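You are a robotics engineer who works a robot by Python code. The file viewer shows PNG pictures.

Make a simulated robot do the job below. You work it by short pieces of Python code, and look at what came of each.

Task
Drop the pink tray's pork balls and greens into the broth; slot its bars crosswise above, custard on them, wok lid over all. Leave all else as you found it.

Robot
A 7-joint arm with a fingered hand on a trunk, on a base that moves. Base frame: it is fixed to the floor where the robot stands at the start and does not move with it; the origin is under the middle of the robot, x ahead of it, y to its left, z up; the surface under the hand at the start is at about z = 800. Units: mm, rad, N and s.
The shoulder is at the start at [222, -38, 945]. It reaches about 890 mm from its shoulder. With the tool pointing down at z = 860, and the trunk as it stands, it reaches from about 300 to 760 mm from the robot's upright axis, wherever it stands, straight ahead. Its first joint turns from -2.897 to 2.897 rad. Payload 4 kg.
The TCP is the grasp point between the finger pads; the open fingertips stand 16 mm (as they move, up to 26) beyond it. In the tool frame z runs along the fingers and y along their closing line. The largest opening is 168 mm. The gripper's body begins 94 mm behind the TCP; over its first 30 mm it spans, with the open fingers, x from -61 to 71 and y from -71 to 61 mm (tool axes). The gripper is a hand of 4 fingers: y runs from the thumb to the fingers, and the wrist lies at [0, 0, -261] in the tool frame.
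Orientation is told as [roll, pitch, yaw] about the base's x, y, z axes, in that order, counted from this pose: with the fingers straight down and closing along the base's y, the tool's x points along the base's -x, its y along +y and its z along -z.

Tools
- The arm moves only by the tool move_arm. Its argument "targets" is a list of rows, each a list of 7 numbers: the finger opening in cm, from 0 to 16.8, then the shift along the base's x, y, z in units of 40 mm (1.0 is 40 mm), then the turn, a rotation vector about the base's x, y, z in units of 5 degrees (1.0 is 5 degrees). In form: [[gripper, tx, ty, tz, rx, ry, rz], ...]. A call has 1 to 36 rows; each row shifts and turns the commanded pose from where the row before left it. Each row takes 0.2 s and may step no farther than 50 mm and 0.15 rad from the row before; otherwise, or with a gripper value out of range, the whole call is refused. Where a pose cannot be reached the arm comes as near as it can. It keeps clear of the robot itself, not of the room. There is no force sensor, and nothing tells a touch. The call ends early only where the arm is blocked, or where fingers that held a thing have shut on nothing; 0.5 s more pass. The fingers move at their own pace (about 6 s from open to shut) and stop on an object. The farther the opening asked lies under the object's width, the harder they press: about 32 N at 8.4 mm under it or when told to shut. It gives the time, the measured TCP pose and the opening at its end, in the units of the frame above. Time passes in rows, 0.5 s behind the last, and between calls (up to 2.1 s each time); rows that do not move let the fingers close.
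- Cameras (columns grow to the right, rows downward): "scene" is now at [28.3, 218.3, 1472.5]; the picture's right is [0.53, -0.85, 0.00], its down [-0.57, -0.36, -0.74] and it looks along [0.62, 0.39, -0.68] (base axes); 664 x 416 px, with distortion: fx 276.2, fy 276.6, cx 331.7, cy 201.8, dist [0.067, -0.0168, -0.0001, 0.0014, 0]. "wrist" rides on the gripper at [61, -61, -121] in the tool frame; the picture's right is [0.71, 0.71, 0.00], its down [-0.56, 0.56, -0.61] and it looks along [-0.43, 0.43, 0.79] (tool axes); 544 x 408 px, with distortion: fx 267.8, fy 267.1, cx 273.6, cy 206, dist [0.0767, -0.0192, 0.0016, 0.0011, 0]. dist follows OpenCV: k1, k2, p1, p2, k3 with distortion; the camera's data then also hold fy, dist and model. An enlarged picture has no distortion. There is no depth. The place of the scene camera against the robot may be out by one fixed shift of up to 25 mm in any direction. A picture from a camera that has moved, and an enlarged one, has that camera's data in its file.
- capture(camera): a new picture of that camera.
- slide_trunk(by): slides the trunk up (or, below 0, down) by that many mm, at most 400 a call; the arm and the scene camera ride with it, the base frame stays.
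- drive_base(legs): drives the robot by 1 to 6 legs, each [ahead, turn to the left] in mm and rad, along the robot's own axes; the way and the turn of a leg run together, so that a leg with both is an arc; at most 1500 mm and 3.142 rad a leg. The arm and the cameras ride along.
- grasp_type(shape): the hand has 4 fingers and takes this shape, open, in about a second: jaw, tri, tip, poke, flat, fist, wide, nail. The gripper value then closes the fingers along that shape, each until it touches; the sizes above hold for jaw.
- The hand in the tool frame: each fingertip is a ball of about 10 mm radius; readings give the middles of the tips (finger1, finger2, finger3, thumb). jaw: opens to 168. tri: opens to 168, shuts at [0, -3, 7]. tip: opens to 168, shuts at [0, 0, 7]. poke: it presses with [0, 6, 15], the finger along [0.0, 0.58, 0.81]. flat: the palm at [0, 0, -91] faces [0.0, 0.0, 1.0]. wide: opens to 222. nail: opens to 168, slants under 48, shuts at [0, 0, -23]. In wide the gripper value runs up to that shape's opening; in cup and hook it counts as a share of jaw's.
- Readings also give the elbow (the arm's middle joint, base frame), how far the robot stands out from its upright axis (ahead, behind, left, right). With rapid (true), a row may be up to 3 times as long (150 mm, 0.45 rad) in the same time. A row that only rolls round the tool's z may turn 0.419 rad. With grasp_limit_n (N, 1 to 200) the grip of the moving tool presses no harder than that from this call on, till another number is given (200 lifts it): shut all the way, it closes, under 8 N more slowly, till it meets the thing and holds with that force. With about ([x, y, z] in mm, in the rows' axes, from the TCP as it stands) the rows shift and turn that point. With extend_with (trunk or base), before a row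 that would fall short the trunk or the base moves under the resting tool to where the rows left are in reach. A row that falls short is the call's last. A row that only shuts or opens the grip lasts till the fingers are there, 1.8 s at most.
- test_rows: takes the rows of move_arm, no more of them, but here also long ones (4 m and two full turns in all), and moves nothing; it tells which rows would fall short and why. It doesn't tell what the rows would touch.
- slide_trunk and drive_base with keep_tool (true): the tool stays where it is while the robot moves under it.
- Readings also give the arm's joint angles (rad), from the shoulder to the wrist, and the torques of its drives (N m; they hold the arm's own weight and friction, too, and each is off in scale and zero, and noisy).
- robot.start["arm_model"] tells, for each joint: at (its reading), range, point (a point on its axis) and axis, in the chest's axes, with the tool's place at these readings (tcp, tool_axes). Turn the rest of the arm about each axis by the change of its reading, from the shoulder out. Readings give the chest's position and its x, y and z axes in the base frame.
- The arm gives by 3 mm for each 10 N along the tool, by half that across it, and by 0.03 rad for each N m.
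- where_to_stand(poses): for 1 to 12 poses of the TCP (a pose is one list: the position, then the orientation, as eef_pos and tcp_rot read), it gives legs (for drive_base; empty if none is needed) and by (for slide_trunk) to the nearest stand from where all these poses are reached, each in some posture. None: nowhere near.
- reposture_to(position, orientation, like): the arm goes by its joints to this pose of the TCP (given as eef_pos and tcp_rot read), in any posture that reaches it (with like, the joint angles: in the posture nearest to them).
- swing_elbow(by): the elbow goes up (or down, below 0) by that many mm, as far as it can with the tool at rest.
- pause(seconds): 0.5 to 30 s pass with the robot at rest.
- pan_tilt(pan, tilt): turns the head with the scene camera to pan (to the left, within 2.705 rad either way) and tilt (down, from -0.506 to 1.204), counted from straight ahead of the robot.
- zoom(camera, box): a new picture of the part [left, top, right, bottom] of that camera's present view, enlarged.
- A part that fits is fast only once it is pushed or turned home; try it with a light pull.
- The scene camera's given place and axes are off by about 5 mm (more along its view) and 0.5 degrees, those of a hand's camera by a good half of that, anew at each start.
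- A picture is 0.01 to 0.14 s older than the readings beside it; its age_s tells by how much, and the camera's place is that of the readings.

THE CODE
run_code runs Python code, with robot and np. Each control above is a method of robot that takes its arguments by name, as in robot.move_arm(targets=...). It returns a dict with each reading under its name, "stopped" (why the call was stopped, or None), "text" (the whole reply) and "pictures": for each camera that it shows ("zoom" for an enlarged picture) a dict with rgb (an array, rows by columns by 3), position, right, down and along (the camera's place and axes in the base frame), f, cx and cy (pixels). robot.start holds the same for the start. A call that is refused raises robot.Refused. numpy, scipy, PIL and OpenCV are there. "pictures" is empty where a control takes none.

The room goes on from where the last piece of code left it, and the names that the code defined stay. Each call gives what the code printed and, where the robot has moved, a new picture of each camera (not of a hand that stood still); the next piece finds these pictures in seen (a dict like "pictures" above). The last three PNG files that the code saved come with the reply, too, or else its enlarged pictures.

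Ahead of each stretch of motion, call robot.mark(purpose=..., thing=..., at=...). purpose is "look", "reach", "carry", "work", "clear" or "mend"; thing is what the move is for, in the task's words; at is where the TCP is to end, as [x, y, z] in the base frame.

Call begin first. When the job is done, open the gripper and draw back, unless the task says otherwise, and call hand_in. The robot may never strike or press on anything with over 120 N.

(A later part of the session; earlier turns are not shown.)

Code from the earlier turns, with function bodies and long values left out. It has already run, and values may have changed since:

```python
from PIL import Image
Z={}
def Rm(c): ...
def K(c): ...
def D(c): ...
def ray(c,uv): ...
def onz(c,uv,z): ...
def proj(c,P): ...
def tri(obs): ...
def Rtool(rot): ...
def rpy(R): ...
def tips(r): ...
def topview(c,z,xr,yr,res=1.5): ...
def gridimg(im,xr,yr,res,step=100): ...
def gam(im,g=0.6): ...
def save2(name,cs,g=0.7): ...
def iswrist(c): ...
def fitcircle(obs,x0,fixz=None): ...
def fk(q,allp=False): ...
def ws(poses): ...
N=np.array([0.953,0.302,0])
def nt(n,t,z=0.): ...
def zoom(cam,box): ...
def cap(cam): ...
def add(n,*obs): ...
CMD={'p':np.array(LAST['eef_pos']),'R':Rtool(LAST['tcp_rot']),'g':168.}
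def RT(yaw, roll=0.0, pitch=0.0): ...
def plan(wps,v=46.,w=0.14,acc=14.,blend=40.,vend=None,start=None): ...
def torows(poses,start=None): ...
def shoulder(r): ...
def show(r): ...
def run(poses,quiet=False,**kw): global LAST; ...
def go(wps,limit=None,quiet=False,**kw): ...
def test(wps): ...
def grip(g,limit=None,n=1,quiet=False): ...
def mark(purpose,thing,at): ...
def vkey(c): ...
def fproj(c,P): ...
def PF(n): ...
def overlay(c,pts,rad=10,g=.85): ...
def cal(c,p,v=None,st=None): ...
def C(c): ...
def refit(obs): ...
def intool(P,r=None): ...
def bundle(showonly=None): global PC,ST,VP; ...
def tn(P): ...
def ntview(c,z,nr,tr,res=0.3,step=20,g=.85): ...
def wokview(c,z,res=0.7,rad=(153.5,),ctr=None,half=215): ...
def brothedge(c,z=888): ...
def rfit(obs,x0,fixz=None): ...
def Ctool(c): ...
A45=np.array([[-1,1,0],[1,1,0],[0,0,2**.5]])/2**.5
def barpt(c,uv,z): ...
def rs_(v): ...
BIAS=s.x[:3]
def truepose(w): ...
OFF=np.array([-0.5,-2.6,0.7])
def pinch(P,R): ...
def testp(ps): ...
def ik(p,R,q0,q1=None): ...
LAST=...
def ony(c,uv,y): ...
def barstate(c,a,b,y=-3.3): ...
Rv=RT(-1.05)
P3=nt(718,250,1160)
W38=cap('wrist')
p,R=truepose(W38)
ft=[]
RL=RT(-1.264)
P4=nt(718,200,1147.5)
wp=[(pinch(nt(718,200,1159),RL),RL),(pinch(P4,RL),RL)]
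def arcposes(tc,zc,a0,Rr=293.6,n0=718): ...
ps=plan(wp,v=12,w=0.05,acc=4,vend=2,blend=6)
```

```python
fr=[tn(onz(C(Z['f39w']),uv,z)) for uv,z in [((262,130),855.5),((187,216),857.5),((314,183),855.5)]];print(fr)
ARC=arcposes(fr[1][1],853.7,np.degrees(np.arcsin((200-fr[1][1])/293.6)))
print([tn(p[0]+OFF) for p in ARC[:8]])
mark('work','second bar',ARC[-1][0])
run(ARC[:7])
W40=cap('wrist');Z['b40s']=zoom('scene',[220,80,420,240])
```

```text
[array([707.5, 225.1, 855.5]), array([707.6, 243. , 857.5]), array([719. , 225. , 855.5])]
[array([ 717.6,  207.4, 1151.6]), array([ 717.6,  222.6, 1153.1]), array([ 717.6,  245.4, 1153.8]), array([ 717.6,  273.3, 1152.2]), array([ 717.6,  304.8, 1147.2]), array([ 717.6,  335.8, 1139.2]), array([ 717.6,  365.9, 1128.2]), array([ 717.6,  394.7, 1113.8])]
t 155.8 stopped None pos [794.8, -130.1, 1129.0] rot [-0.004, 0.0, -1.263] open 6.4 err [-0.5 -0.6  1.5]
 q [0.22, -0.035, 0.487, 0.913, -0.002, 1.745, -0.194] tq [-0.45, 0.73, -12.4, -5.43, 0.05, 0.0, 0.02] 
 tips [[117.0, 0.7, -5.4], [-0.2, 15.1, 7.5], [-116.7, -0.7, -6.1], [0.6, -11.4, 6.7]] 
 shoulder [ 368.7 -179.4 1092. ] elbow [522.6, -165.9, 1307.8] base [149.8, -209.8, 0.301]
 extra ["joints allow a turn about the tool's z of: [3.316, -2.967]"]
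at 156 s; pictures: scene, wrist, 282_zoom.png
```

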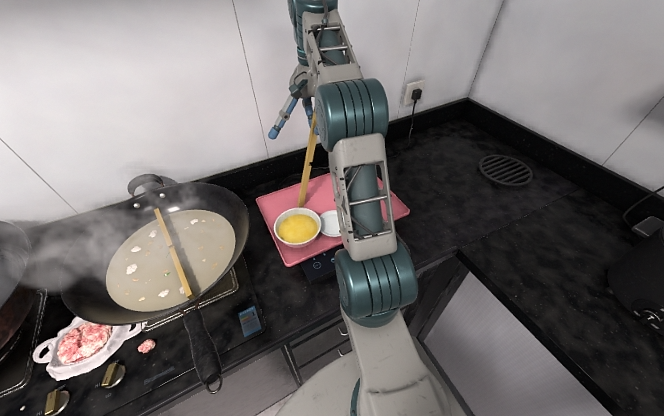

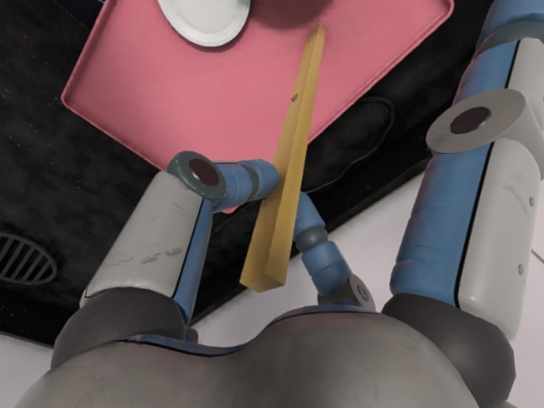

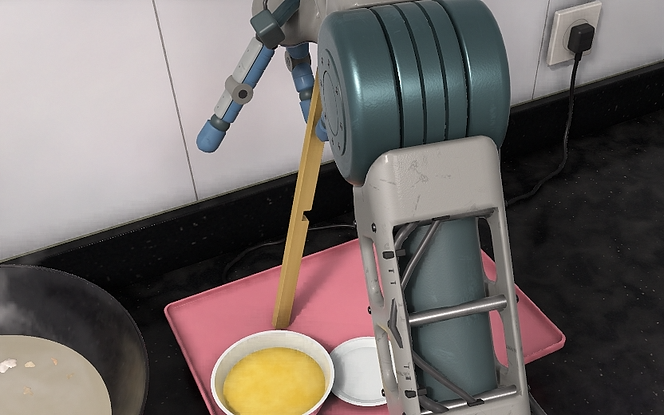

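```python
Z['f40s']=zoom('scene',[282,193,322,218]);Z['f40w']=zoom('wrist',[290,10,350,55]);Z['b40w']=zoom('wrist',[180,130,400,295])
save2('a.png',[Z['f40s'],Z['f40w']],1);save2('b.png',[Z['b40w']],.8)
print(tn(onz(C(Z['b40s']),(278,330),862)),tn(onz(C(Z['b40s']),(288,327),855.5)))
barstate(W40,(240,281),(311,33),-4.1)
```

```text
[705.  288.3 862. ] [709.9 303.  855.5]
along 56.8 off edge 6.9 angle 104.5
at 156 s; pictures: a.png, b.png
```

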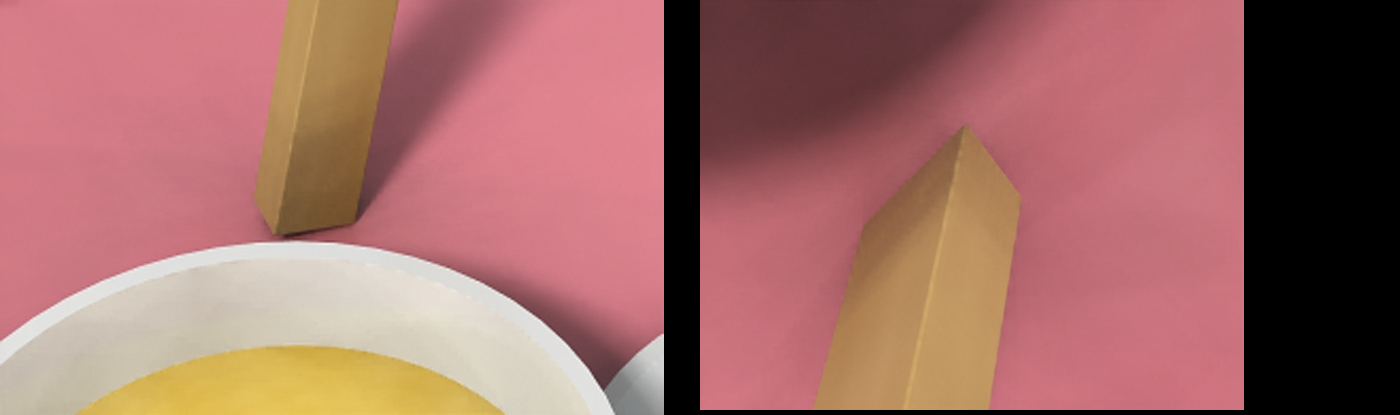

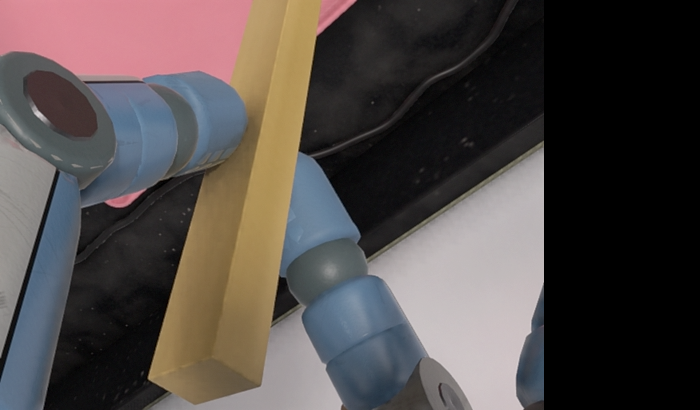

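```python
P,e=tri([(C(Z['f40w']),(163,227)),(C(Z['f40s']),(357,222))]);print(tn(P),e)
tc=tn(P)[1];cur=tn(CMD['p']+OFF)-[0,0,6.5];Rr=np.hypot(cur[1]-tc,cur[2]-855.5)+0.7;a0=np.degrees(np.arctan2(cur[1]-tc,cur[2]-855.5));print(Rr,a0)
ps=[]
st=np.array([2.5,4.5,6,6,6,6,6]);aa=a0+np.cumsum(st)*(49-a0)/st.sum()
for a in aa: ps.append((pinch(nt(717,tc+Rr*np.sin(np.radians(a)),855.5+Rr*np.cos(np.radians(a))),RL),RL,0))
z0=855.5+Rr*np.cos(np.radians(49))
st=np.array([20,22,22,22,22,20,16,11,7,4,2]);zz=z0-np.cumsum(st)*(z0-868.5)/st.sum()
for z,t in zip(zz,[518,521,521,520,518,516,515,514,514,514,514]):
    R_=RT(-1.264,0,0.14*np.clip((985-z)/100,0,1));ps.append((pinch(nt(717,t,z),R_),R_,0))
if testp(ps):
    mark('work','second bar',ps[-1][0])
    run(ps)
    W41=cap('wrist');R41=LAST;Z['b41s']=zoom('scene',[270,150,410,240]);Z['b41w']=zoom('wrist',[180,60,420,260])
```

```text
[709.8 303.2 855.6] [0.3 0.3]
274.1528405476884 13.252147449018189
18 every row is in reach
t 159.7 stopped None pos [838.5, -273.3, 875.5] rot [0.003, 0.14, -1.261] open 6.3 err [-0.8 -1.7  1.3]
 q [0.424, 0.112, 0.867, 1.185, -0.291, 1.145, -0.284] tq [0.91, 0.86, -14.96, -5.3, 0.19, 0.03, -0.04] 
 tips [[117.0, 0.7, -5.4], [-0.2, 15.1, 7.5], [-116.7, -0.7, -6.1], [0.6, -11.4, 6.7]] 
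 shoulder [ 367.8 -213.2 1092.1] elbow [585.3, -265.9, 1232.3] base [149.8, -209.8, 0.301]
 extra ["joints allow a turn about the tool's z of: [3.316, -3.84]"]
at 160 s; pictures: scene, wrist, 290_zoom.png, 291_zoom.png
```

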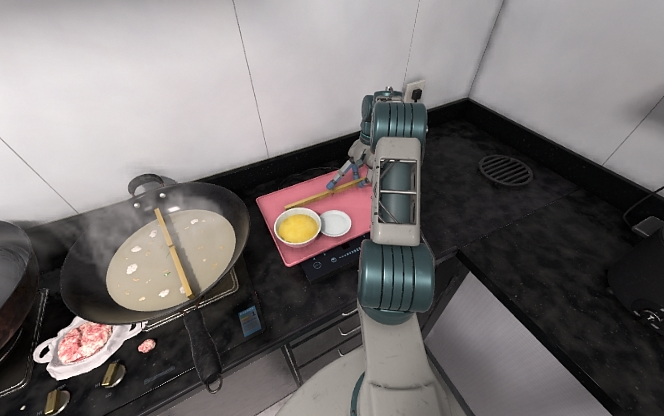

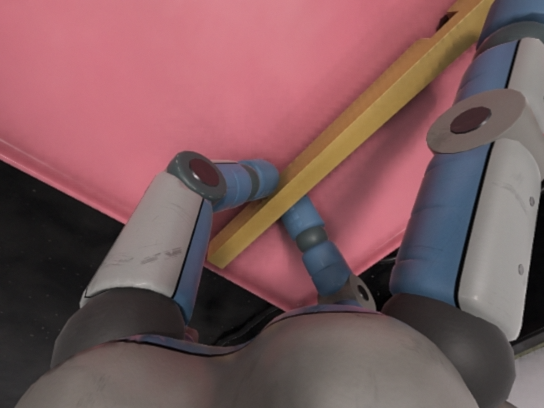

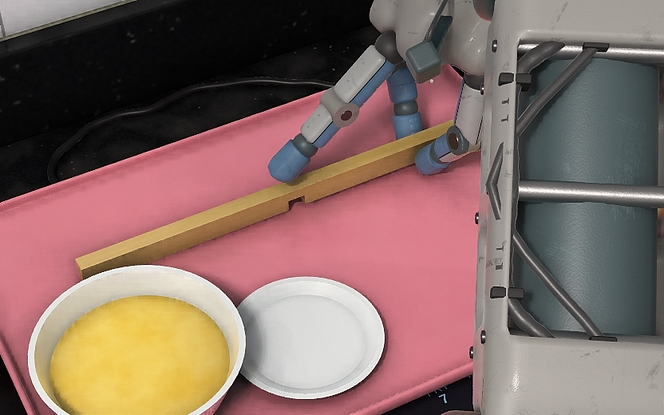

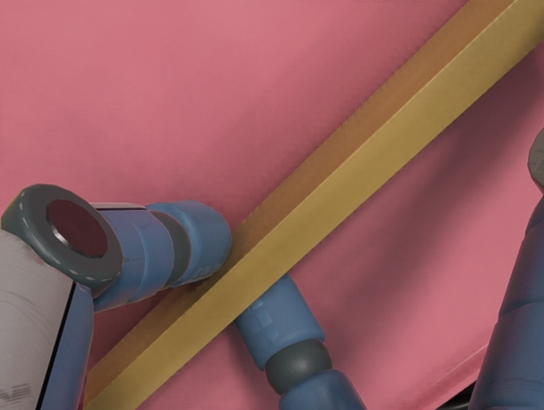

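```python
mark('clear','second bar',nt(717,490,925))
grip(18,limit=14,n=2)
W42=cap('wrist');Z['b42s']=zoom('scene',[270,150,410,240])
go([(CMD['p']+[0,0,30],RT(-1.264,0,0.08)),(nt(717,490,925),RT(-1.5))],v=20,w=0.08,acc=8,blend=12)
W43=cap('wrist');Z['b43s']=zoom('scene',[270,150,410,240]);Z['n43s']=zoom('scene',[312,180,352,205])
save2('a.png',[W42,Z['b42s']],1);save2('b.png',[Z['b43s'],Z['n43s']],1)
```

```text
t 161.2 stopped None pos [839.2, -274.3, 873.5] rot [0.001, 0.139, -1.262] open 19.6 err [-0.1 -2.7 -0.7]
 q [0.424, 0.112, 0.867, 1.189, -0.288, 1.141, -0.286] tq [-0.12, 0.3, -15.95, -6.1, -0.16, 0.06, 0.01] 
 tips [[119.8, -0.2, -10.3], [0.4, 14.6, 3.9], [-119.9, -0.5, -10.2], [-0.6, -14.5, 3.9]] 
 shoulder [ 368.1 -213.4 1092. ] elbow [585.3, -265.9, 1232.3] base [149.8, -209.8, 0.301]
 extra ["joints allow a turn about the tool's z of: [3.316, -3.84]"]
t 163.1 stopped None pos [831.3, -251.7, 924.8] rot [-0.001, -0.001, -1.498] open 17.0 err [ 0.  -1.3 -0.2]
 q [0.33, 0.084, 0.67, 1.335, 0.003, 1.14, -0.188] tq [-0.2, -0.03, -14.59, -6.56, 0.12, 0.12, -0.03] 
 tips [[124.1, 0.0, -13.2], [0.1, 19.1, 7.1], [-124.2, 0.1, -12.6], [-0.5, -17.9, 7.0]] 
 shoulder [ 369.2 -197.7 1092. ] elbow [559.0, -219.4, 1276.6] base [149.8, -209.8, 0.301]
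 extra ["joints allow a turn about the tool's z of: [3.316, -2.967]"]
at 163 s; pictures: scene, wrist, a.png, b.png
```

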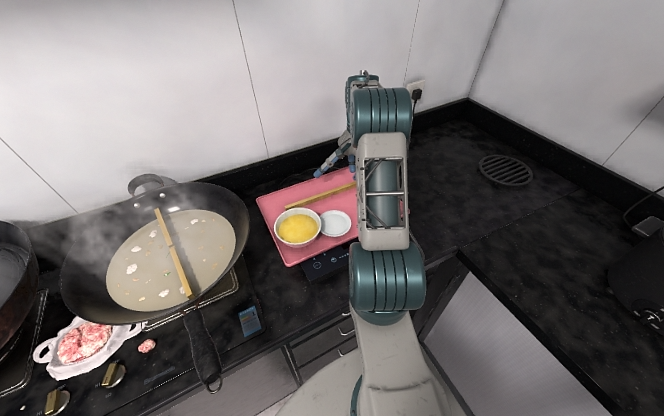

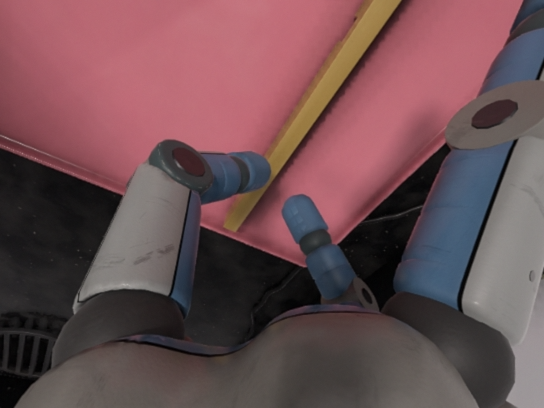

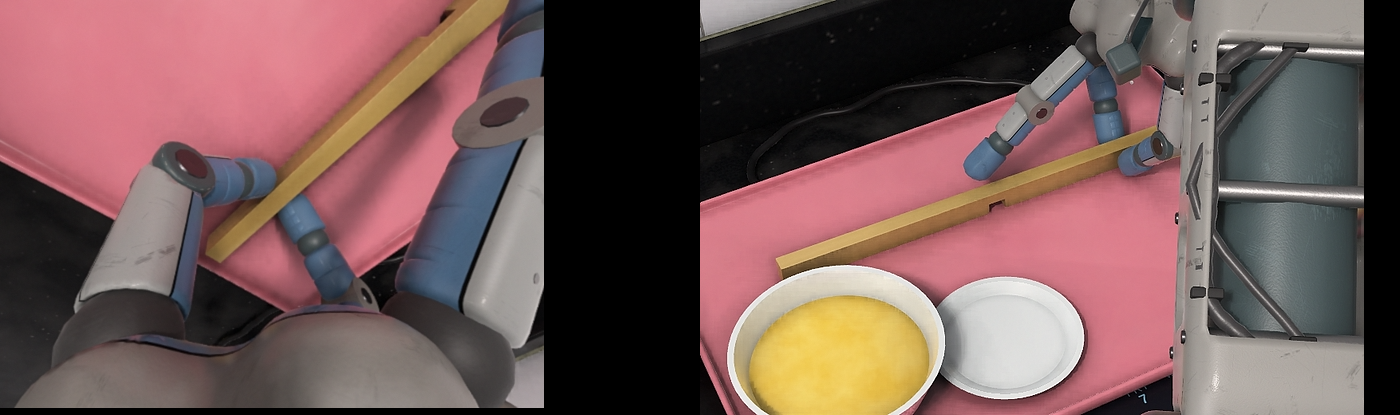

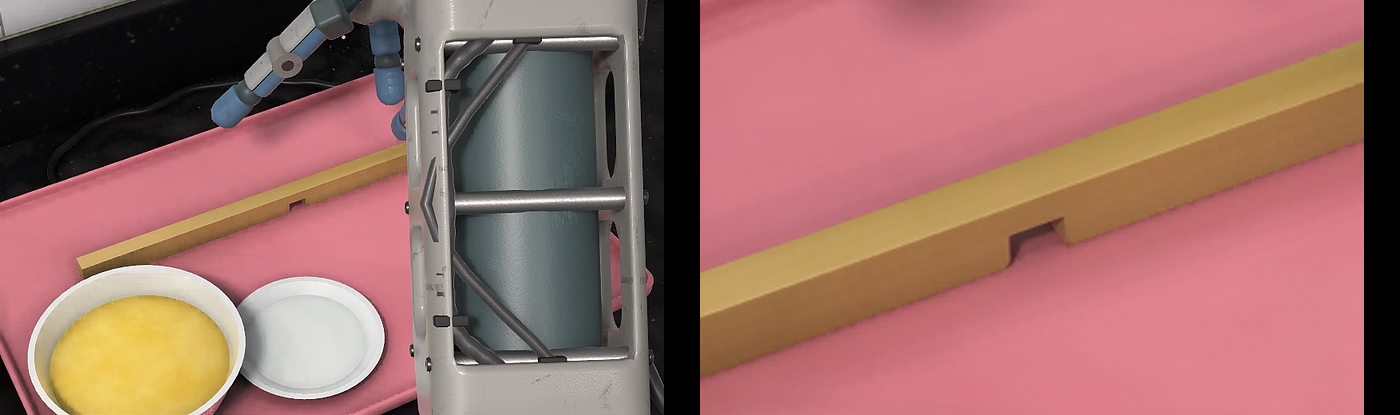

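```python
print('notch',[tn(onz(C(Z['n43s']),uv,864.5)) for uv in [(310,236),(363,215)]],'top edge',[tn(onz(C(Z['n43s']),uv,873.5)) for uv in [(0,272),(664,40),(0,318),(664,82)]])
print('left end',[tn(onz(C(Z['b43s']),uv,873.5)) for uv in [(75,259),(81,269)]])
Z['e43w']=zoom('wrist',[195,195,275,255]);Z['n43w']=zoom('wrist',[320,0,420,75])
Z['ln']=zoom('scene',[150,233,190,258]);Z['le1']=zoom('scene',[168,278,208,303]);Z['le2']=zoom('scene',[138,200,178,225])
save2('a.png',[Z['e43w'],Z['n43w']],.85);save2('b.png',[Z['ln'],Z['b30w']],1);save2('c.png',[Z['le1'],Z['le2']],.9)
```

```text
notch [array([712. , 403.2, 864.5]), array([712.6, 415.9, 864.5])] top edge [array([723.2, 337.7, 873.5]), array([723.3, 494.2, 873.5]), array([711. , 332.4, 873.5]), array([711.6, 487.7, 873.5])]
left end [array([722.1, 243.7, 873.5]), array([711.4, 244.3, 873.5])]
at 163 s; pictures: a.png, b.png, c.png
```

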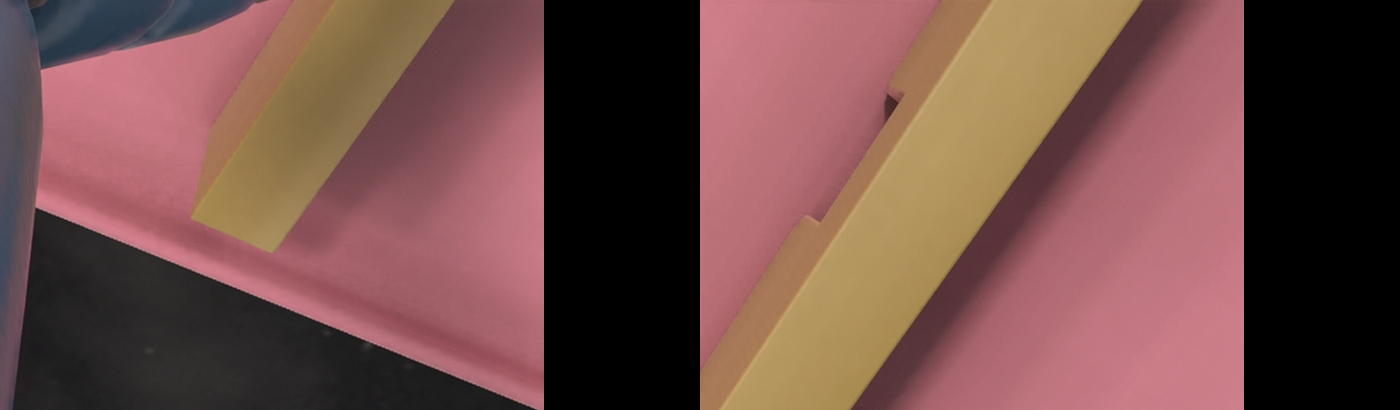

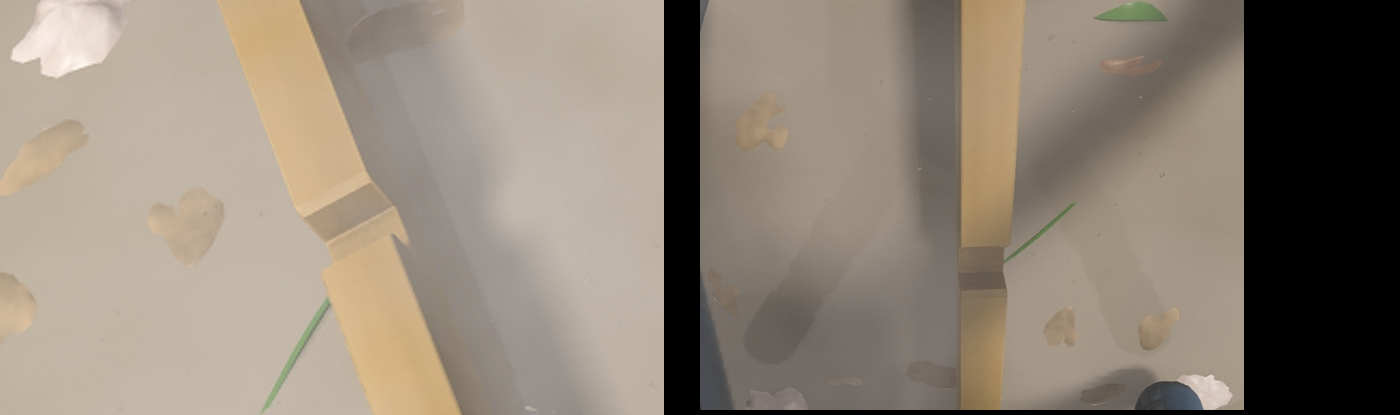

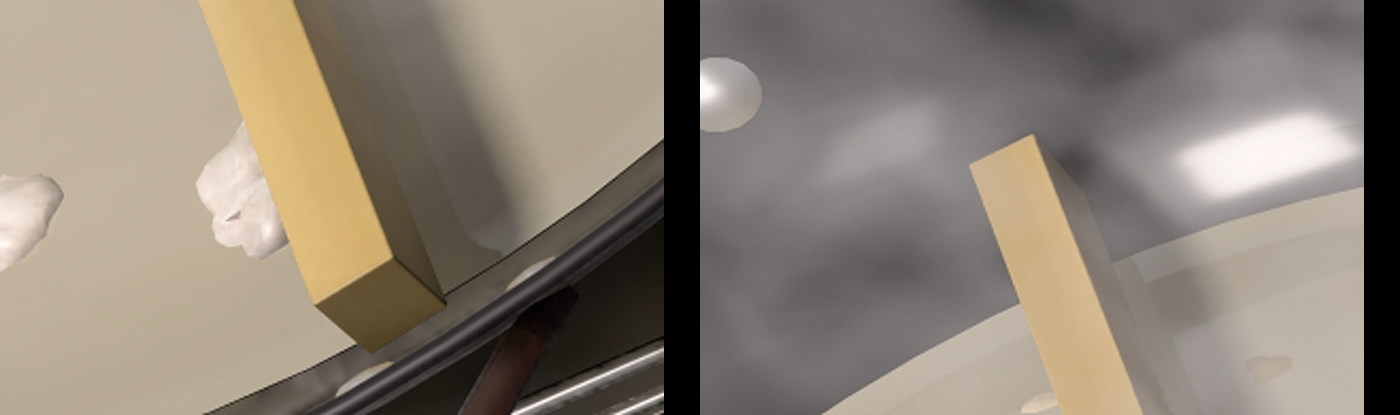

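```python
for a,b in [((203,96),(310,236)),((121,225),(363,215))]:
    P,e=tri([(C(Z['n43w']),a),(C(Z['n43s']),b)]);print('upper notch',tn(P),e,tn(onz(C(Z['n43w']),a,864.5)))
print('right end',[tn(onz(C(Z['e43w']),uv,873.5)) for uv in [(191,217),(273,253)]],[tn(onz(C(Z['n43w']),uv,873.5)) for uv in [(294,0),(443,0)]])
LN=[]
for a,b in [((323,270),(310,246)),((390,232),(261,247)),((296,207),(306,294)),((362,172),(261,295))]:
    P,e=tri([(C(Z['ln']),a),(C(Z['b30w']),b)]);print('lower notch',P,e,onz(C(Z['ln']),a,919.3),onz(C(Z['b30w']),b,919.3));LN.append(onz(C(Z['b30w']),b,919.3))
LN=np.mean(LN,0);print(LN)
e1=np.mean([onz(C(Z['le1']),uv,919.3) for uv in [(315,305),(393,258)]],0);e2=np.mean([onz(C(Z['le2']),uv,919.3) for uv in [(270,165),(333,134)]],0)
print(e1,e2,(e1+e2)/2,np.linalg.norm(e2-e1),np.degrees(np.arctan2(*(e2-e1)[1::-1])))
print('bottom',np.mean([onz(C(Z['le1']),uv,901.3) for uv in [(371,352),(447,304)]],0))
GB2=nt(717.3,471.5,875.3)-OFF;YB2=-2.049
mark('reach','second bar',GB2)
r=robot.grasp_type(shape='jaw');LAST=r;CMD['g']=168.
ps=plan([(GB2+[0,0,22],RT(YB2),40),(GB2,)],v=12,w=0.055,acc=5,vend=2.5,blend=8);print(len(ps))
run(ps,grasp_limit_n=14)
W44=cap('wrist');R44=LAST;Z['b44w']=zoom('wrist',[180,180,370,330]);Z['b44s']=zoom('scene',[290,150,380,215])
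```

```text
upper notch [711.2 403.3 865. ] [0.5 0.5] [711.  403.6 864.5]
upper notch [711.5 416.2 865.2] [0.7 0.7] [711.2 416.7 864.5]
right end [array([711.1, 576.2, 873.5]), array([722.9, 576.3, 873.5])] [array([711.1, 394.3, 873.5]), array([722.9, 387.1, 873.5])]
lower notch [619.3 277.1 913.2] [0.2 0.2] [614.4 273.6 919.3] [616.1 274.6 919.3]
lower notch [622.1 265.1 917.9] [0.5 0.5] [620.5 264.5 919.3] [621.7 264.5 919.3]
lower notch [629.7 281.8 917.8] [0.4 0.4] [628.1 281.  919.3] [629.  280.9 919.3]
lower notch [632.  270.2 922.1] [0.5 0.5] [633.7 271.9 919.3] [634.5 271.1 919.3]
[625.3 272.8 919.3]
[479.1 199.  919.3] [767.7 345.6 919.3] [623.4 272.3 919.3] 323.66281851086353 26.93125940820997
bottom [480.3 198.  901.3]
16
t 167.5 stopped None pos [826.7, -230.8, 875.3] rot [-0.003, -0.002, -2.047] open 40.7 err [ 0.2 -0.7  0.7]
 q [0.232, 0.173, 0.728, 1.419, 0.0, 0.997, 0.37] tq [-0.34, 0.15, -15.05, -6.01, 0.04, -0.03, 0.05] 
 tips [[30.6, 0.6, 7.0], [0.9, 29.5, 6.4], [-28.9, 0.6, 7.5], [-0.2, -29.5, 6.2]] 
 shoulder [ 368.9 -181.5 1092. ] elbow [566.4, -202.8, 1262.3] base [149.8, -209.8, 0.301]
 extra ["joints allow a turn about the tool's z of: [2.793, -3.491]"]
at 168 s; pictures: scene, wrist, 309_zoom.png, 310_zoom.png
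```

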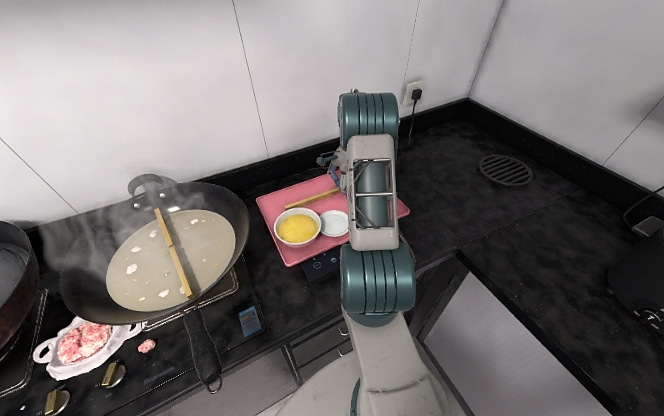

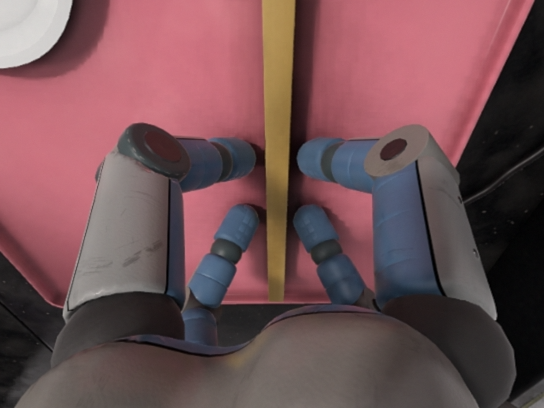

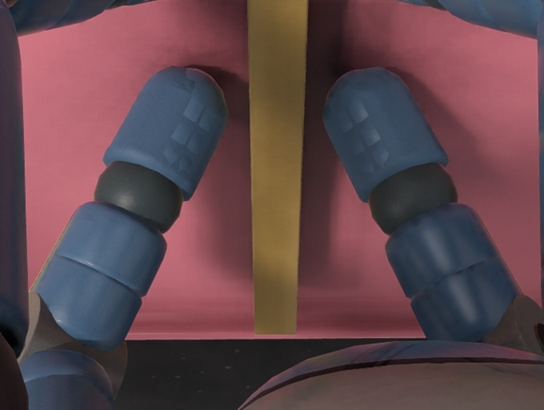

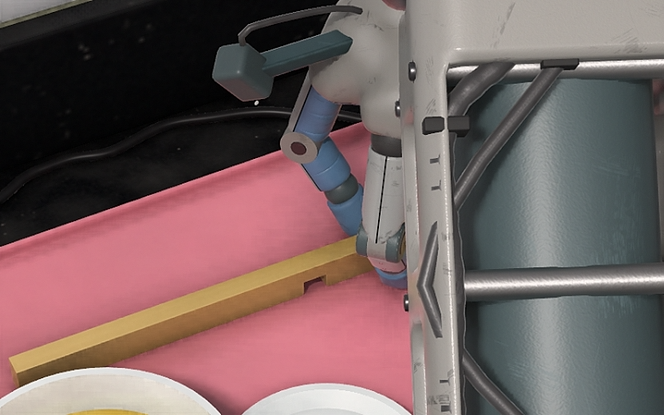

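```python
print([barpt(Z['b44w'],uv,1.5) for uv in [(255,334),(296,334)]],[barpt(W44,uv,1.5) for uv in [(262,1),(296,1)]],tn(truepose(W44)[0]))
r=run([(GB2+[0,0,-0.8],CMD['R'],12),(GB2+[0,0,-0.8],CMD['R'],12),(GB2+[0,0,-0.8],CMD['R'],12),(GB2+[0,0,-0.8],CMD['R'],12)],grasp_limit_n=18)
Z['b45w']=zoom('wrist',[180,180,370,330]);W45=cap('wrist');Z['n45s']=zoom('scene',[312,180,352,205]);R45=LAST
UD=np.array([np.cos(np.radians(117)),np.sin(np.radians(117)),0])
mark('carry','second bar',LN-61.5*UD)
go([(GB2+nt(0,-8,70),)],v=22,acc=6,vend=14)
W46=cap('wrist');R46=LAST;Z['b46w']=zoom('wrist',[180,180,370,330]);Z['b46s']=zoom('scene',[270,130,380,215])
save2('a.png',[Z['b45w'],Z['n45s']],1);save2('b.png',[Z['b46w'],Z['b46s']],1)
```

```text
[array([101.3,  -6.6,   1.5]), array([101.3,   5.3,   1.5])] [array([-86.7,  -6.9,   1.5]), array([-86.7,   5.2,   1.5])] [717.4 471.5 876.8]
t 168.9 stopped None pos [826.8, -230.9, 874.2] rot [-0.003, -0.002, -2.047] open 22.3 err [ 0.3 -0.8  0.4]
 q [0.232, 0.173, 0.731, 1.419, 0.002, 0.993, 0.368] tq [-0.22, 0.14, -15.31, -5.97, 0.09, 0.04, -0.01] 
 tips [[16.4, 0.0, 5.9], [0.3, 18.0, 5.1], [-17.2, -0.6, 5.7], [-0.2, -17.1, 5.0]] 
 shoulder [ 369.  -181.5 1092. ] elbow [568.7, -200.2, 1260.6] base [149.8, -209.8, 0.301]
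 extra ["joints allow a turn about the tool's z of: [2.793, -3.491]"]
t 170.6 stopped None pos [824.3, -223.3, 946.6] rot [-0.003, -0.002, -2.047] open 22.4 err [ 0.2 -0.8  2. ]
 q [0.227, 0.164, 0.609, 1.361, 0.003, 1.173, 0.382] tq [0.24, 0.22, -14.51, -6.73, 0.04, 0.14, -0.02] 
 tips [[16.4, 0.0, 5.9], [0.3, 18.0, 5.1], [-17.2, -0.6, 5.7], [-0.2, -17.1, 5.0]] 
 shoulder [ 368.9 -180.7 1092. ] elbow [548.9, -198.4, 1285.6] base [149.8, -209.8, 0.301]
 extra ["joints allow a turn about the tool's z of: [2.793, -3.491]"]
at 171 s; pictures: scene, wrist, a.png, b.png
```

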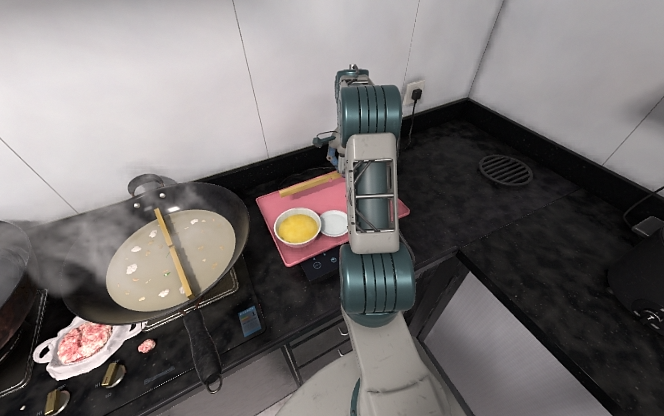

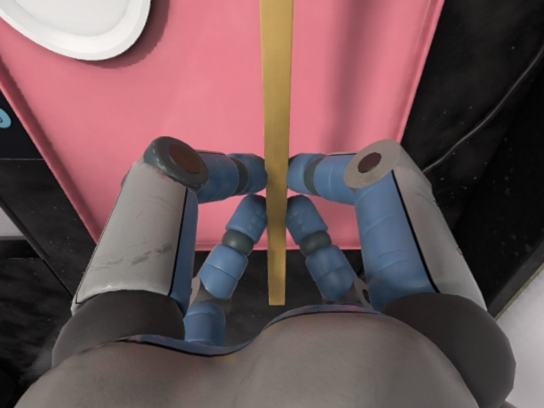

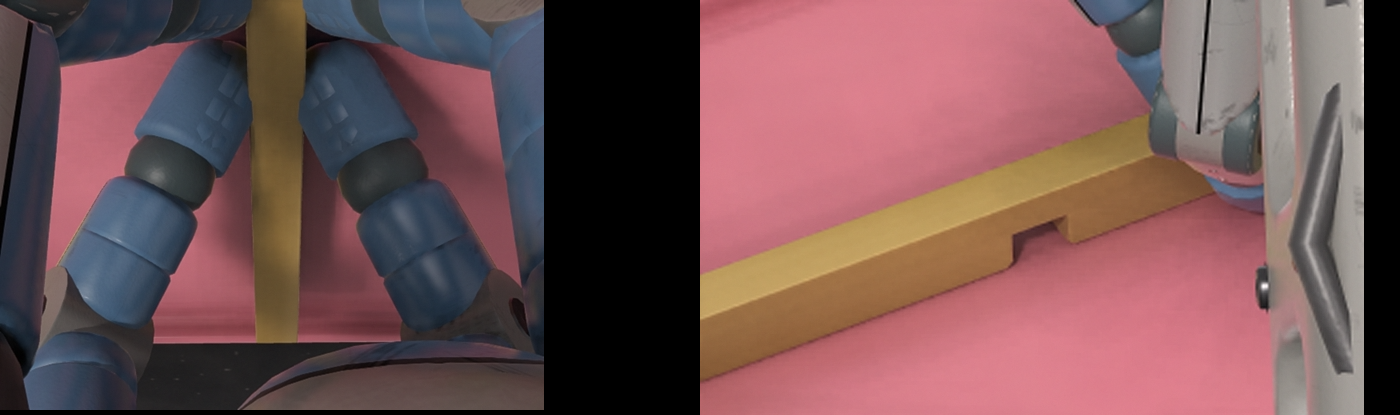

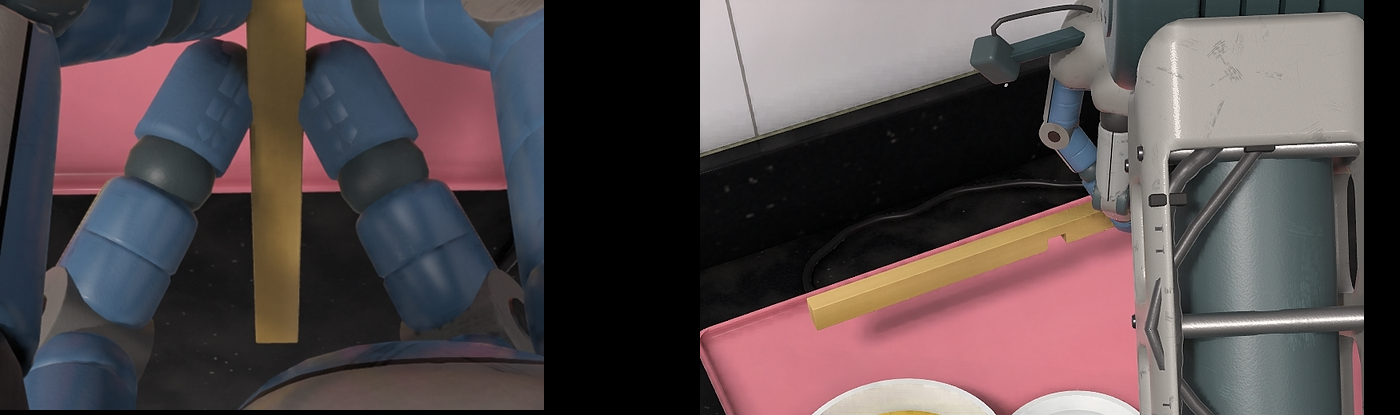

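```python
print([barpt(Z['b46w'],uv,0) for uv in [(256,343),(297,343)]],[barpt(W46,uv,0) for uv in [(259.5,1),(293.5,1)]])
RU=RT(np.radians(-108))
NT_=A45.T@np.array([-61.3,-1.3,0]) # upper notch in the tool frame
TU=LN-RU@NT_-OFF
HU=TU+[0,0,24]
wp=[(GB2+nt(0,-60,128),),(HU+[0,0,60]-15*UD,RU),(HU,)]
kw=dict(blend=35,v=38,acc=10,vend=6)
if testp(plan(wp,**kw)):
    mark('carry','second bar',TU)
    go(wp,**kw)
    W47=cap('wrist');R47=LAST;Z['b47w']=zoom('wrist',[225,10,335,95]);Z['b47s']=zoom('scene',[148,226,196,258]);Z['w47s']=zoom('scene',[90,180,260,330])
    save2('a.png',[Z['b47w'],Z['b47s']],1.2);save2('b.png',[Z['w47s']],1)
```

```text
[array([103.5,  -6.3,   0. ]), array([103.4,   5.6,   0. ])] [array([-86.7,  -7.8,   0. ]), array([-86.7,   4.2,   0. ])]
20 every row is in reach
t 175.0 stopped None pos [656.7, 219.5, 942.8] rot [0.004, -0.001, -1.884] open 22.2 err [ 1.9 -1.9  0.2]
 q [-0.403, -0.054, 0.569, 1.438, 0.007, 1.133, 1.065] tq [-0.01, 0.21, -14.36, -6.23, -0.07, -0.01, 0.02] 
 tips [[16.4, 0.0, 5.9], [0.3, 18.0, 5.1], [-17.2, -0.6, 5.7], [-0.2, -17.1, 5.0]] 
 shoulder [ 329.9  -85.4 1092. ] elbow [456.6, 31.9, 1292.3] base [149.8, -209.8, 0.301]
 extra ["joints allow a turn about the tool's z of: [2.094, -4.189]"]
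at 175 s; pictures: scene, wrist, a.png, b.png
```

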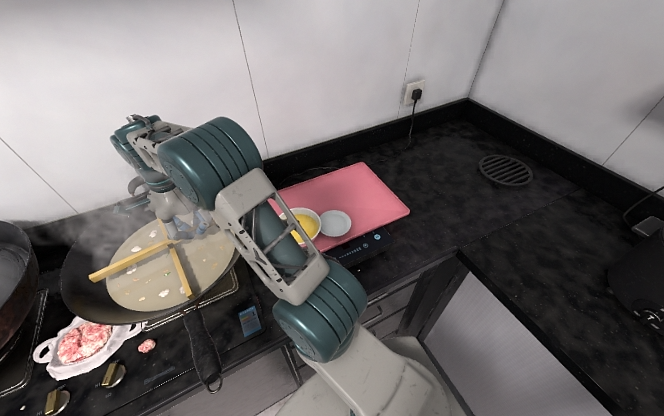

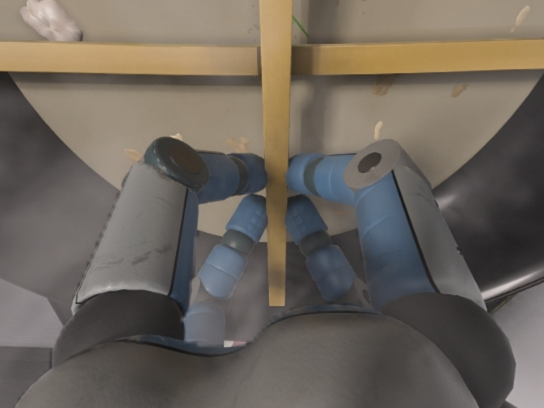

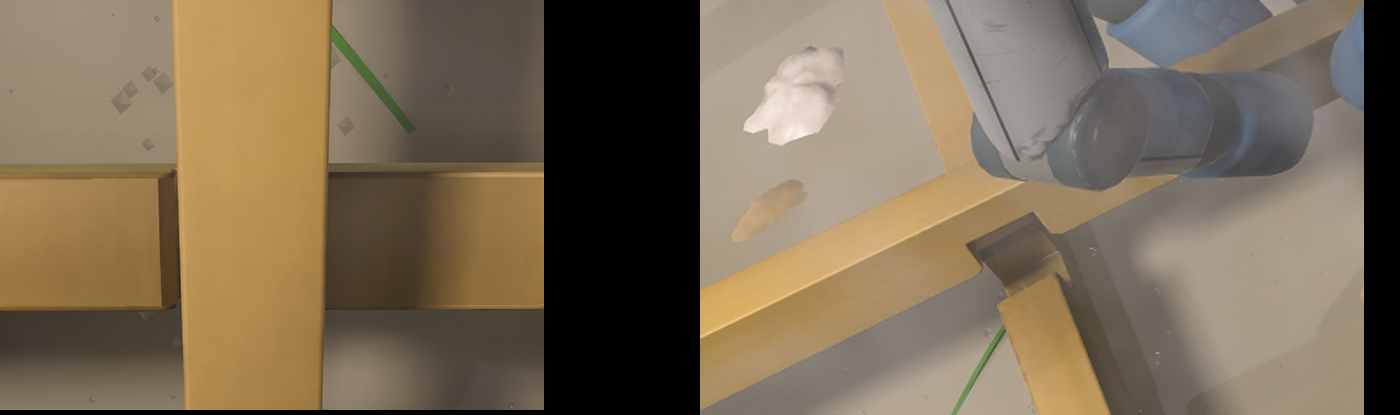

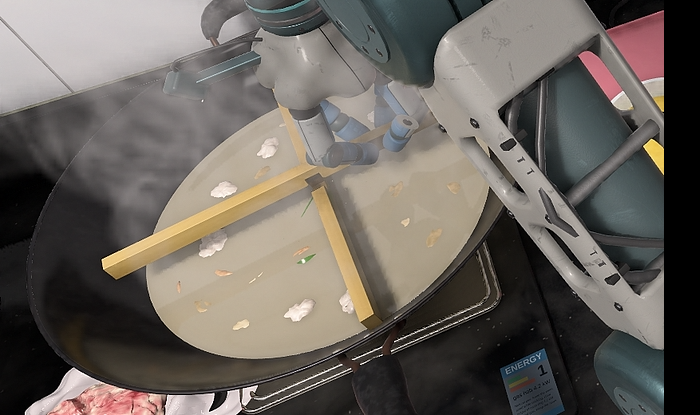

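```python
p,R=truepose(W47);print(p,np.array(LAST['eef_pos'])+BIAS)
zl=943.3-919.3
with np.printoptions(precision=2):
    print('lower',[barpt(Z['b47w'],uv,zl) for uv in [(158,178),(162,305),(0,178),(0,305),(544,172),(544,305)]],barpt(Z['b47w'],(175,240),zl+1.5))
    print('lower far',[barpt(W47,uv,zl) for uv in [(1,43),(1,71),(543,42),(543,69)]])
    print('upper',[barpt(Z['b47w'],uv,0) for uv in [(172,0),(333,0),(185,410),(322,410)]])
    # scene: upper notch on the bar's front face, lower bar's edges
    LD=np.array([UD[1],-UD[0],0]);c=C(Z['b47s'])
    low=[onz(c,uv,919.3) for uv in [(299,306),(355,274)]];low0=np.mean(low,0);print('lower scene',[(x-LN)@UD for x in low],[(x-LN)@LD for x in low])
    for off in (0,1.5,3):
        up=[]
        for uv in [(266,246),(333,211)]:
            o,d=ray(c,uv);up.append(o+d*((low0+off*LD-o)@LD)/(d@LD))
        print(off,'upper scene',[((x-LN)@UD).round(2) for x in up],[x[2].round(1) for x in up],'upper minus lower',((np.mean(up,0)-low0)@UD).round(2))
im=Z['b47w']['rgb'].astype(float)[200:290].mean((0,2));print(im[150:190].round());print(im[315:350].round())
c=C(Z['w47s']);o,d=ray(c,(107,268));q=o+d*((LN-6*LD-o)@LD)/(d@LD);print('left end',q,(q-LN)@UD)
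```

```text
[655.7 219.2 943.3] [656.7 217.6 943.5]
lower [array([-69.82, -10.62,  24.  ]), array([-58.77, -10.63,  24.  ]), array([-69.81, -25.58,  24.  ]), array([-58.76, -26.78,  24.  ]), array([-70.33,  25.86,  24.  ]), array([-58.8 ,  27.45,  24.  ])] [-64.32  -9.23  25.5 ]
lower far [array([ -69.28, -125.26,   24.  ]), array([ -57.79, -132.29,   24.  ]), array([-69.61, 117.18,  24.  ]), array([-58.65, 123.8 ,  24.  ])]
upper [array([-84.38,  -7.83,   0.  ]), array([-84.38,   4.07,   0.  ]), array([-55.28,  -7.59,   0.  ]), array([-55.29,   4.34,   0.  ])]
lower scene [np.float64(5.993132842117331), np.float64(-5.082952750177956)] [np.float64(-9.98415029213586), np.float64(-8.64976702691079)]
0 upper scene [np.float64(4.43), np.float64(-8.54)] [np.float64(937.8), np.float64(938.7)] upper minus lower -2.51
1.5 upper scene [np.float64(4.69), np.float64(-8.3)] [np.float64(936.3), np.float64(937.2)] upper minus lower -2.26
3 upper scene [np.float64(4.96), np.float64(-8.07)] [np.float64(934.7), np.float64(935.7)] upper minus lower -2.01
[125. 125. 125. 125. 125. 124. 125. 127. 120. 102.  84.  76.  77.  78.
  78.  78.  78.  79.  78.  78.  78.  78.  79.  79.  79.  78.  75.  71.
  79. 106. 140. 160. 162. 164. 163. 160. 158. 156. 156. 156.]
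[140. 140. 139. 139. 139. 138. 133. 125. 116. 104.  92.  84.  76.  74.
  76.  76.  77.  77.  77.  77.  78.  78.  78.  78.  79.  79.  79.  79.
  79.  79.  80.  80.  80.  80.  80.]
left end [547.2 412.9 939. ] 160.29775924986126
at 175 s; pictures: none, as the robot has not moved
```

```python
Z['e47s']=zoom('scene',[76,262,116,287])
c=C(Z['b47s'])
for uv in [(0,336),(160,261),(320,184)]:
    o,d=ray(c,uv);q=o+d*((LN-7*LD-o)@LD)/(d@LD);print(q[2].round(1),((q-LN)@UD).round(1))
save2('a.png',[Z['e47s'],Z['b47s']],1)
```

```text
943.8 49.5
943.9 20.8
944.6 -9.1
at 175 s; pictures: a.png
```

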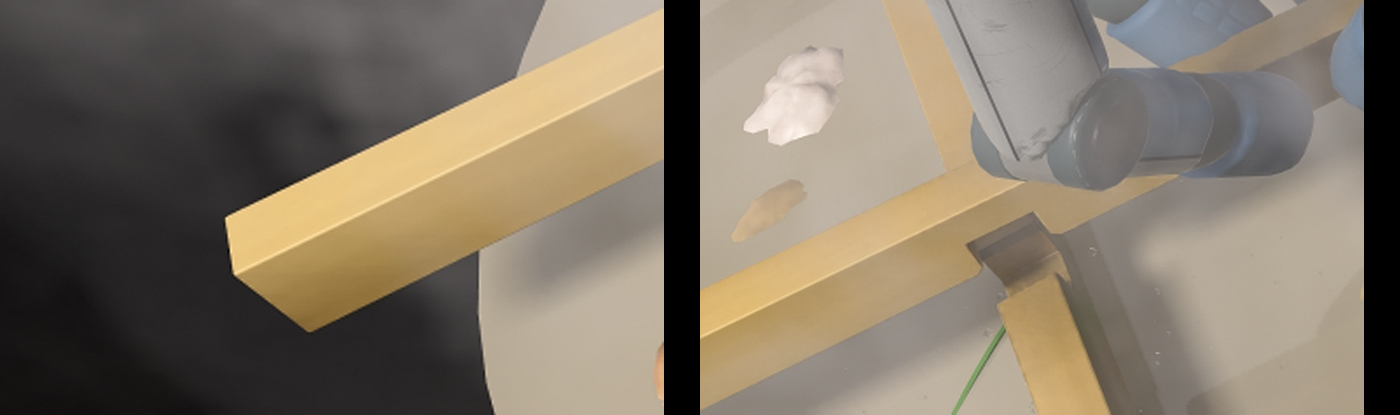

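```python
c=C(Z['e47s'])
for uv in [(235,275),(664,64),(310,332)]:
    o,d=ray(c,uv);q=o+d*((LN-5.9*LD-o)@LD)/(d@LD);print(q[2].round(1),((q-LN)@UD).round(1))
p1=CMD['p']+2.5*UD+1.0*LD
mark('work','second bar',p1+[0,0,-24])
run([(p1+[0,0,-2],RU,12),(p1+[0,0,-5],RU,12),(p1+[0,0,-8],RU,12),(p1+[0,0,-10],RU,12)])
W48=cap('wrist');R48=LAST;Z['b48w']=zoom('wrist',[225,10,335,95]);Z['b48s']=zoom('scene',[148,226,196,258])
save2('a.png',[Z['b48w'],Z['b48s']],1.1)
```

```text
939.2 162.9
941.4 105.3
921.8 162.6
t 176.3 stopped None pos [654.3, 223.2, 934.9] rot [0.004, -0.001, -1.884] open 22.2 err [-0.3 -0.8  2.3]
 q [-0.407, -0.056, 0.588, 1.442, 0.005, 1.11, 1.07] tq [-0.34, -0.03, -14.49, -6.2, 0.02, -0.05, 0.01] 
 tips [[16.4, 0.0, 5.9], [0.3, 18.0, 5.1], [-17.2, -0.6, 5.7], [-0.2, -17.1, 5.0]] 
 shoulder [ 329.6  -84.9 1092. ] elbow [457.7, 35.3, 1288.7] base [149.8, -209.8, 0.301]
 extra ["joints allow a turn about the tool's z of: [2.094, -4.189]"]
at 176 s; pictures: scene, wrist, a.png
```

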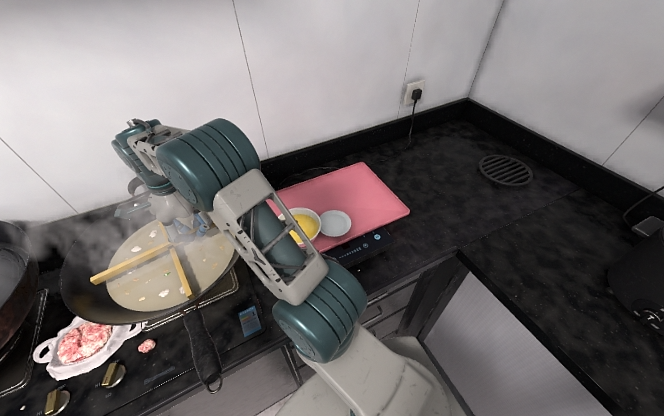

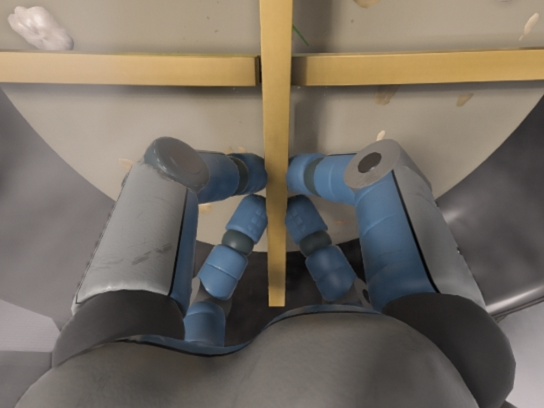

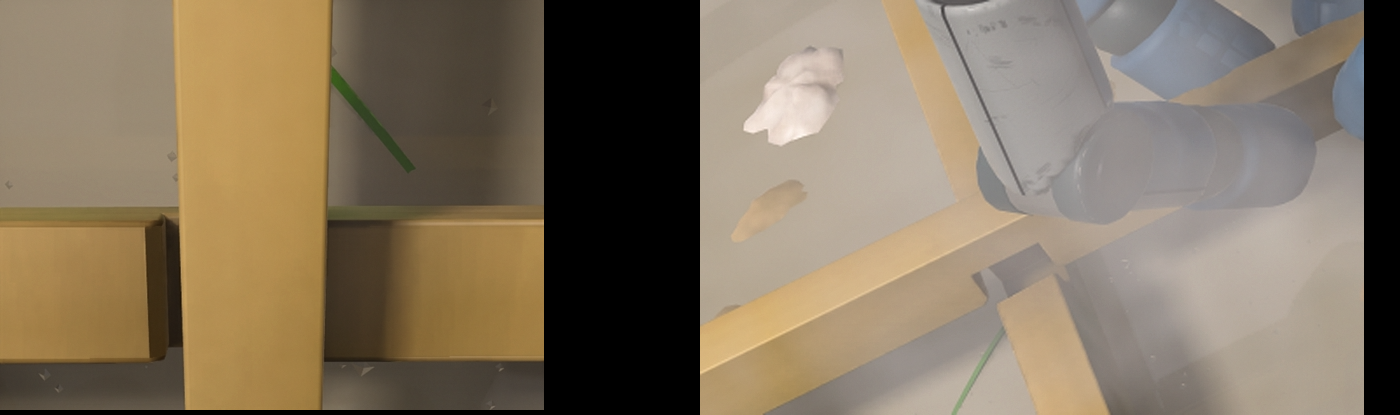

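```python
p,R=truepose(W48);print(p,np.array(LAST['eef_pos'])+BIAS)
zl=16
with np.printoptions(precision=2):
    print('lower',[barpt(Z['b48w'],uv,zl) for uv in [(146,225),(151,358),(0,226),(0,358),(544,225),(544,358)]],barpt(Z['b48w'],(166,290),zl+1.5))
    c=C(Z['b48s'])
    low=[onz(c,uv,919.3) for uv in [(299,306),(355,274)]];low0=np.mean(low,0)
    for off in (0,1.5):
        up=[]
        for uv in [(272,277),(339,242)]:
            o,d=ray(c,uv);up.append(o+d*((low0+off*LD-o)@LD)/(d@LD))
        print(off,[x[2].round(1) for x in up],'upper minus lower',((np.mean(up,0)-low0)@UD).round(2))
z=zoom('scene',[161,239,181,252]);a=z['rgb'].astype(float);a=np.clip((a-a.min())/(a.max()-a.min()),0,1);Image.fromarray((255*a).astype(np.uint8)).save('a.png')
```

```text
[655.9 221.2 933.4] [654.3 221.3 935.6]
lower [array([-67.11, -11.41,  16.  ]), array([-55.72, -11.41,  16.  ]), array([-67.02, -24.73,  16.  ]), array([-55.71, -25.96,  16.  ]), array([-67.13,  24.88,  16.  ]), array([-55.75,  26.45,  16.  ])] [-61.41  -9.84  17.5 ]
0 [np.float64(929.3), np.float64(930.1)] upper minus lower -0.15
1.5 [np.float64(927.7), np.float64(928.6)] upper minus lower 0.1
at 176 s; pictures: a.png
```

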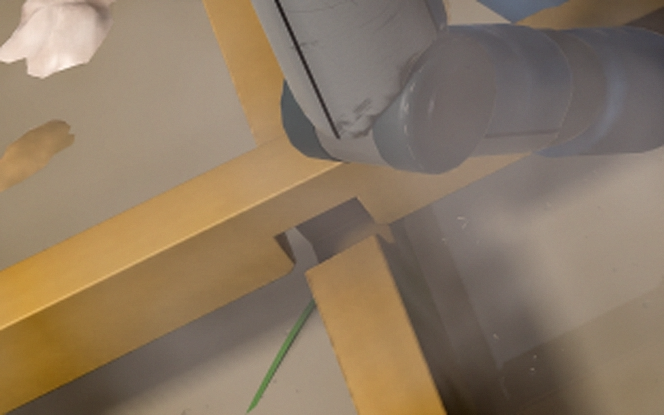

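```python
c=C(Z['b46s'])
for uv,n in [((113,307),708.6),((356,238),709.8)]:
    o,d=ray(c,uv);q=o+d*((n-o@N)/(d@N));print(tn(q))
c=C(Z['n45s'])
for uv,n in [((0,319),709.2),((450,153),710)]:
    o,d=ray(c,uv);q=o+d*((n-o@N)/(d@N));print(tn(q))
Z['b48e']=zoom('wrist',[180,180,370,330])
with np.printoptions(precision=4): print(rpy(truepose(W48)[1]),rpy(truepose(W47)[1]),rpy(truepose(W46)[1]),rpy(truepose(W45)[1]))
save2('a.png',[Z['b46w'],Z['b48e']],1)
```

```text
[708.6 237.3 947.4]
[709.8 400.5 936.2]
[709.2 331.9 875.2]
[710.  435.2 876.4]
[ 0.0014  0.0004 -1.8865] [ 0.0021  0.0004 -1.8849] [-0.0026 -0.003  -2.0477] [-0.0017 -0.002  -2.0493]
at 176 s; pictures: a.png
```

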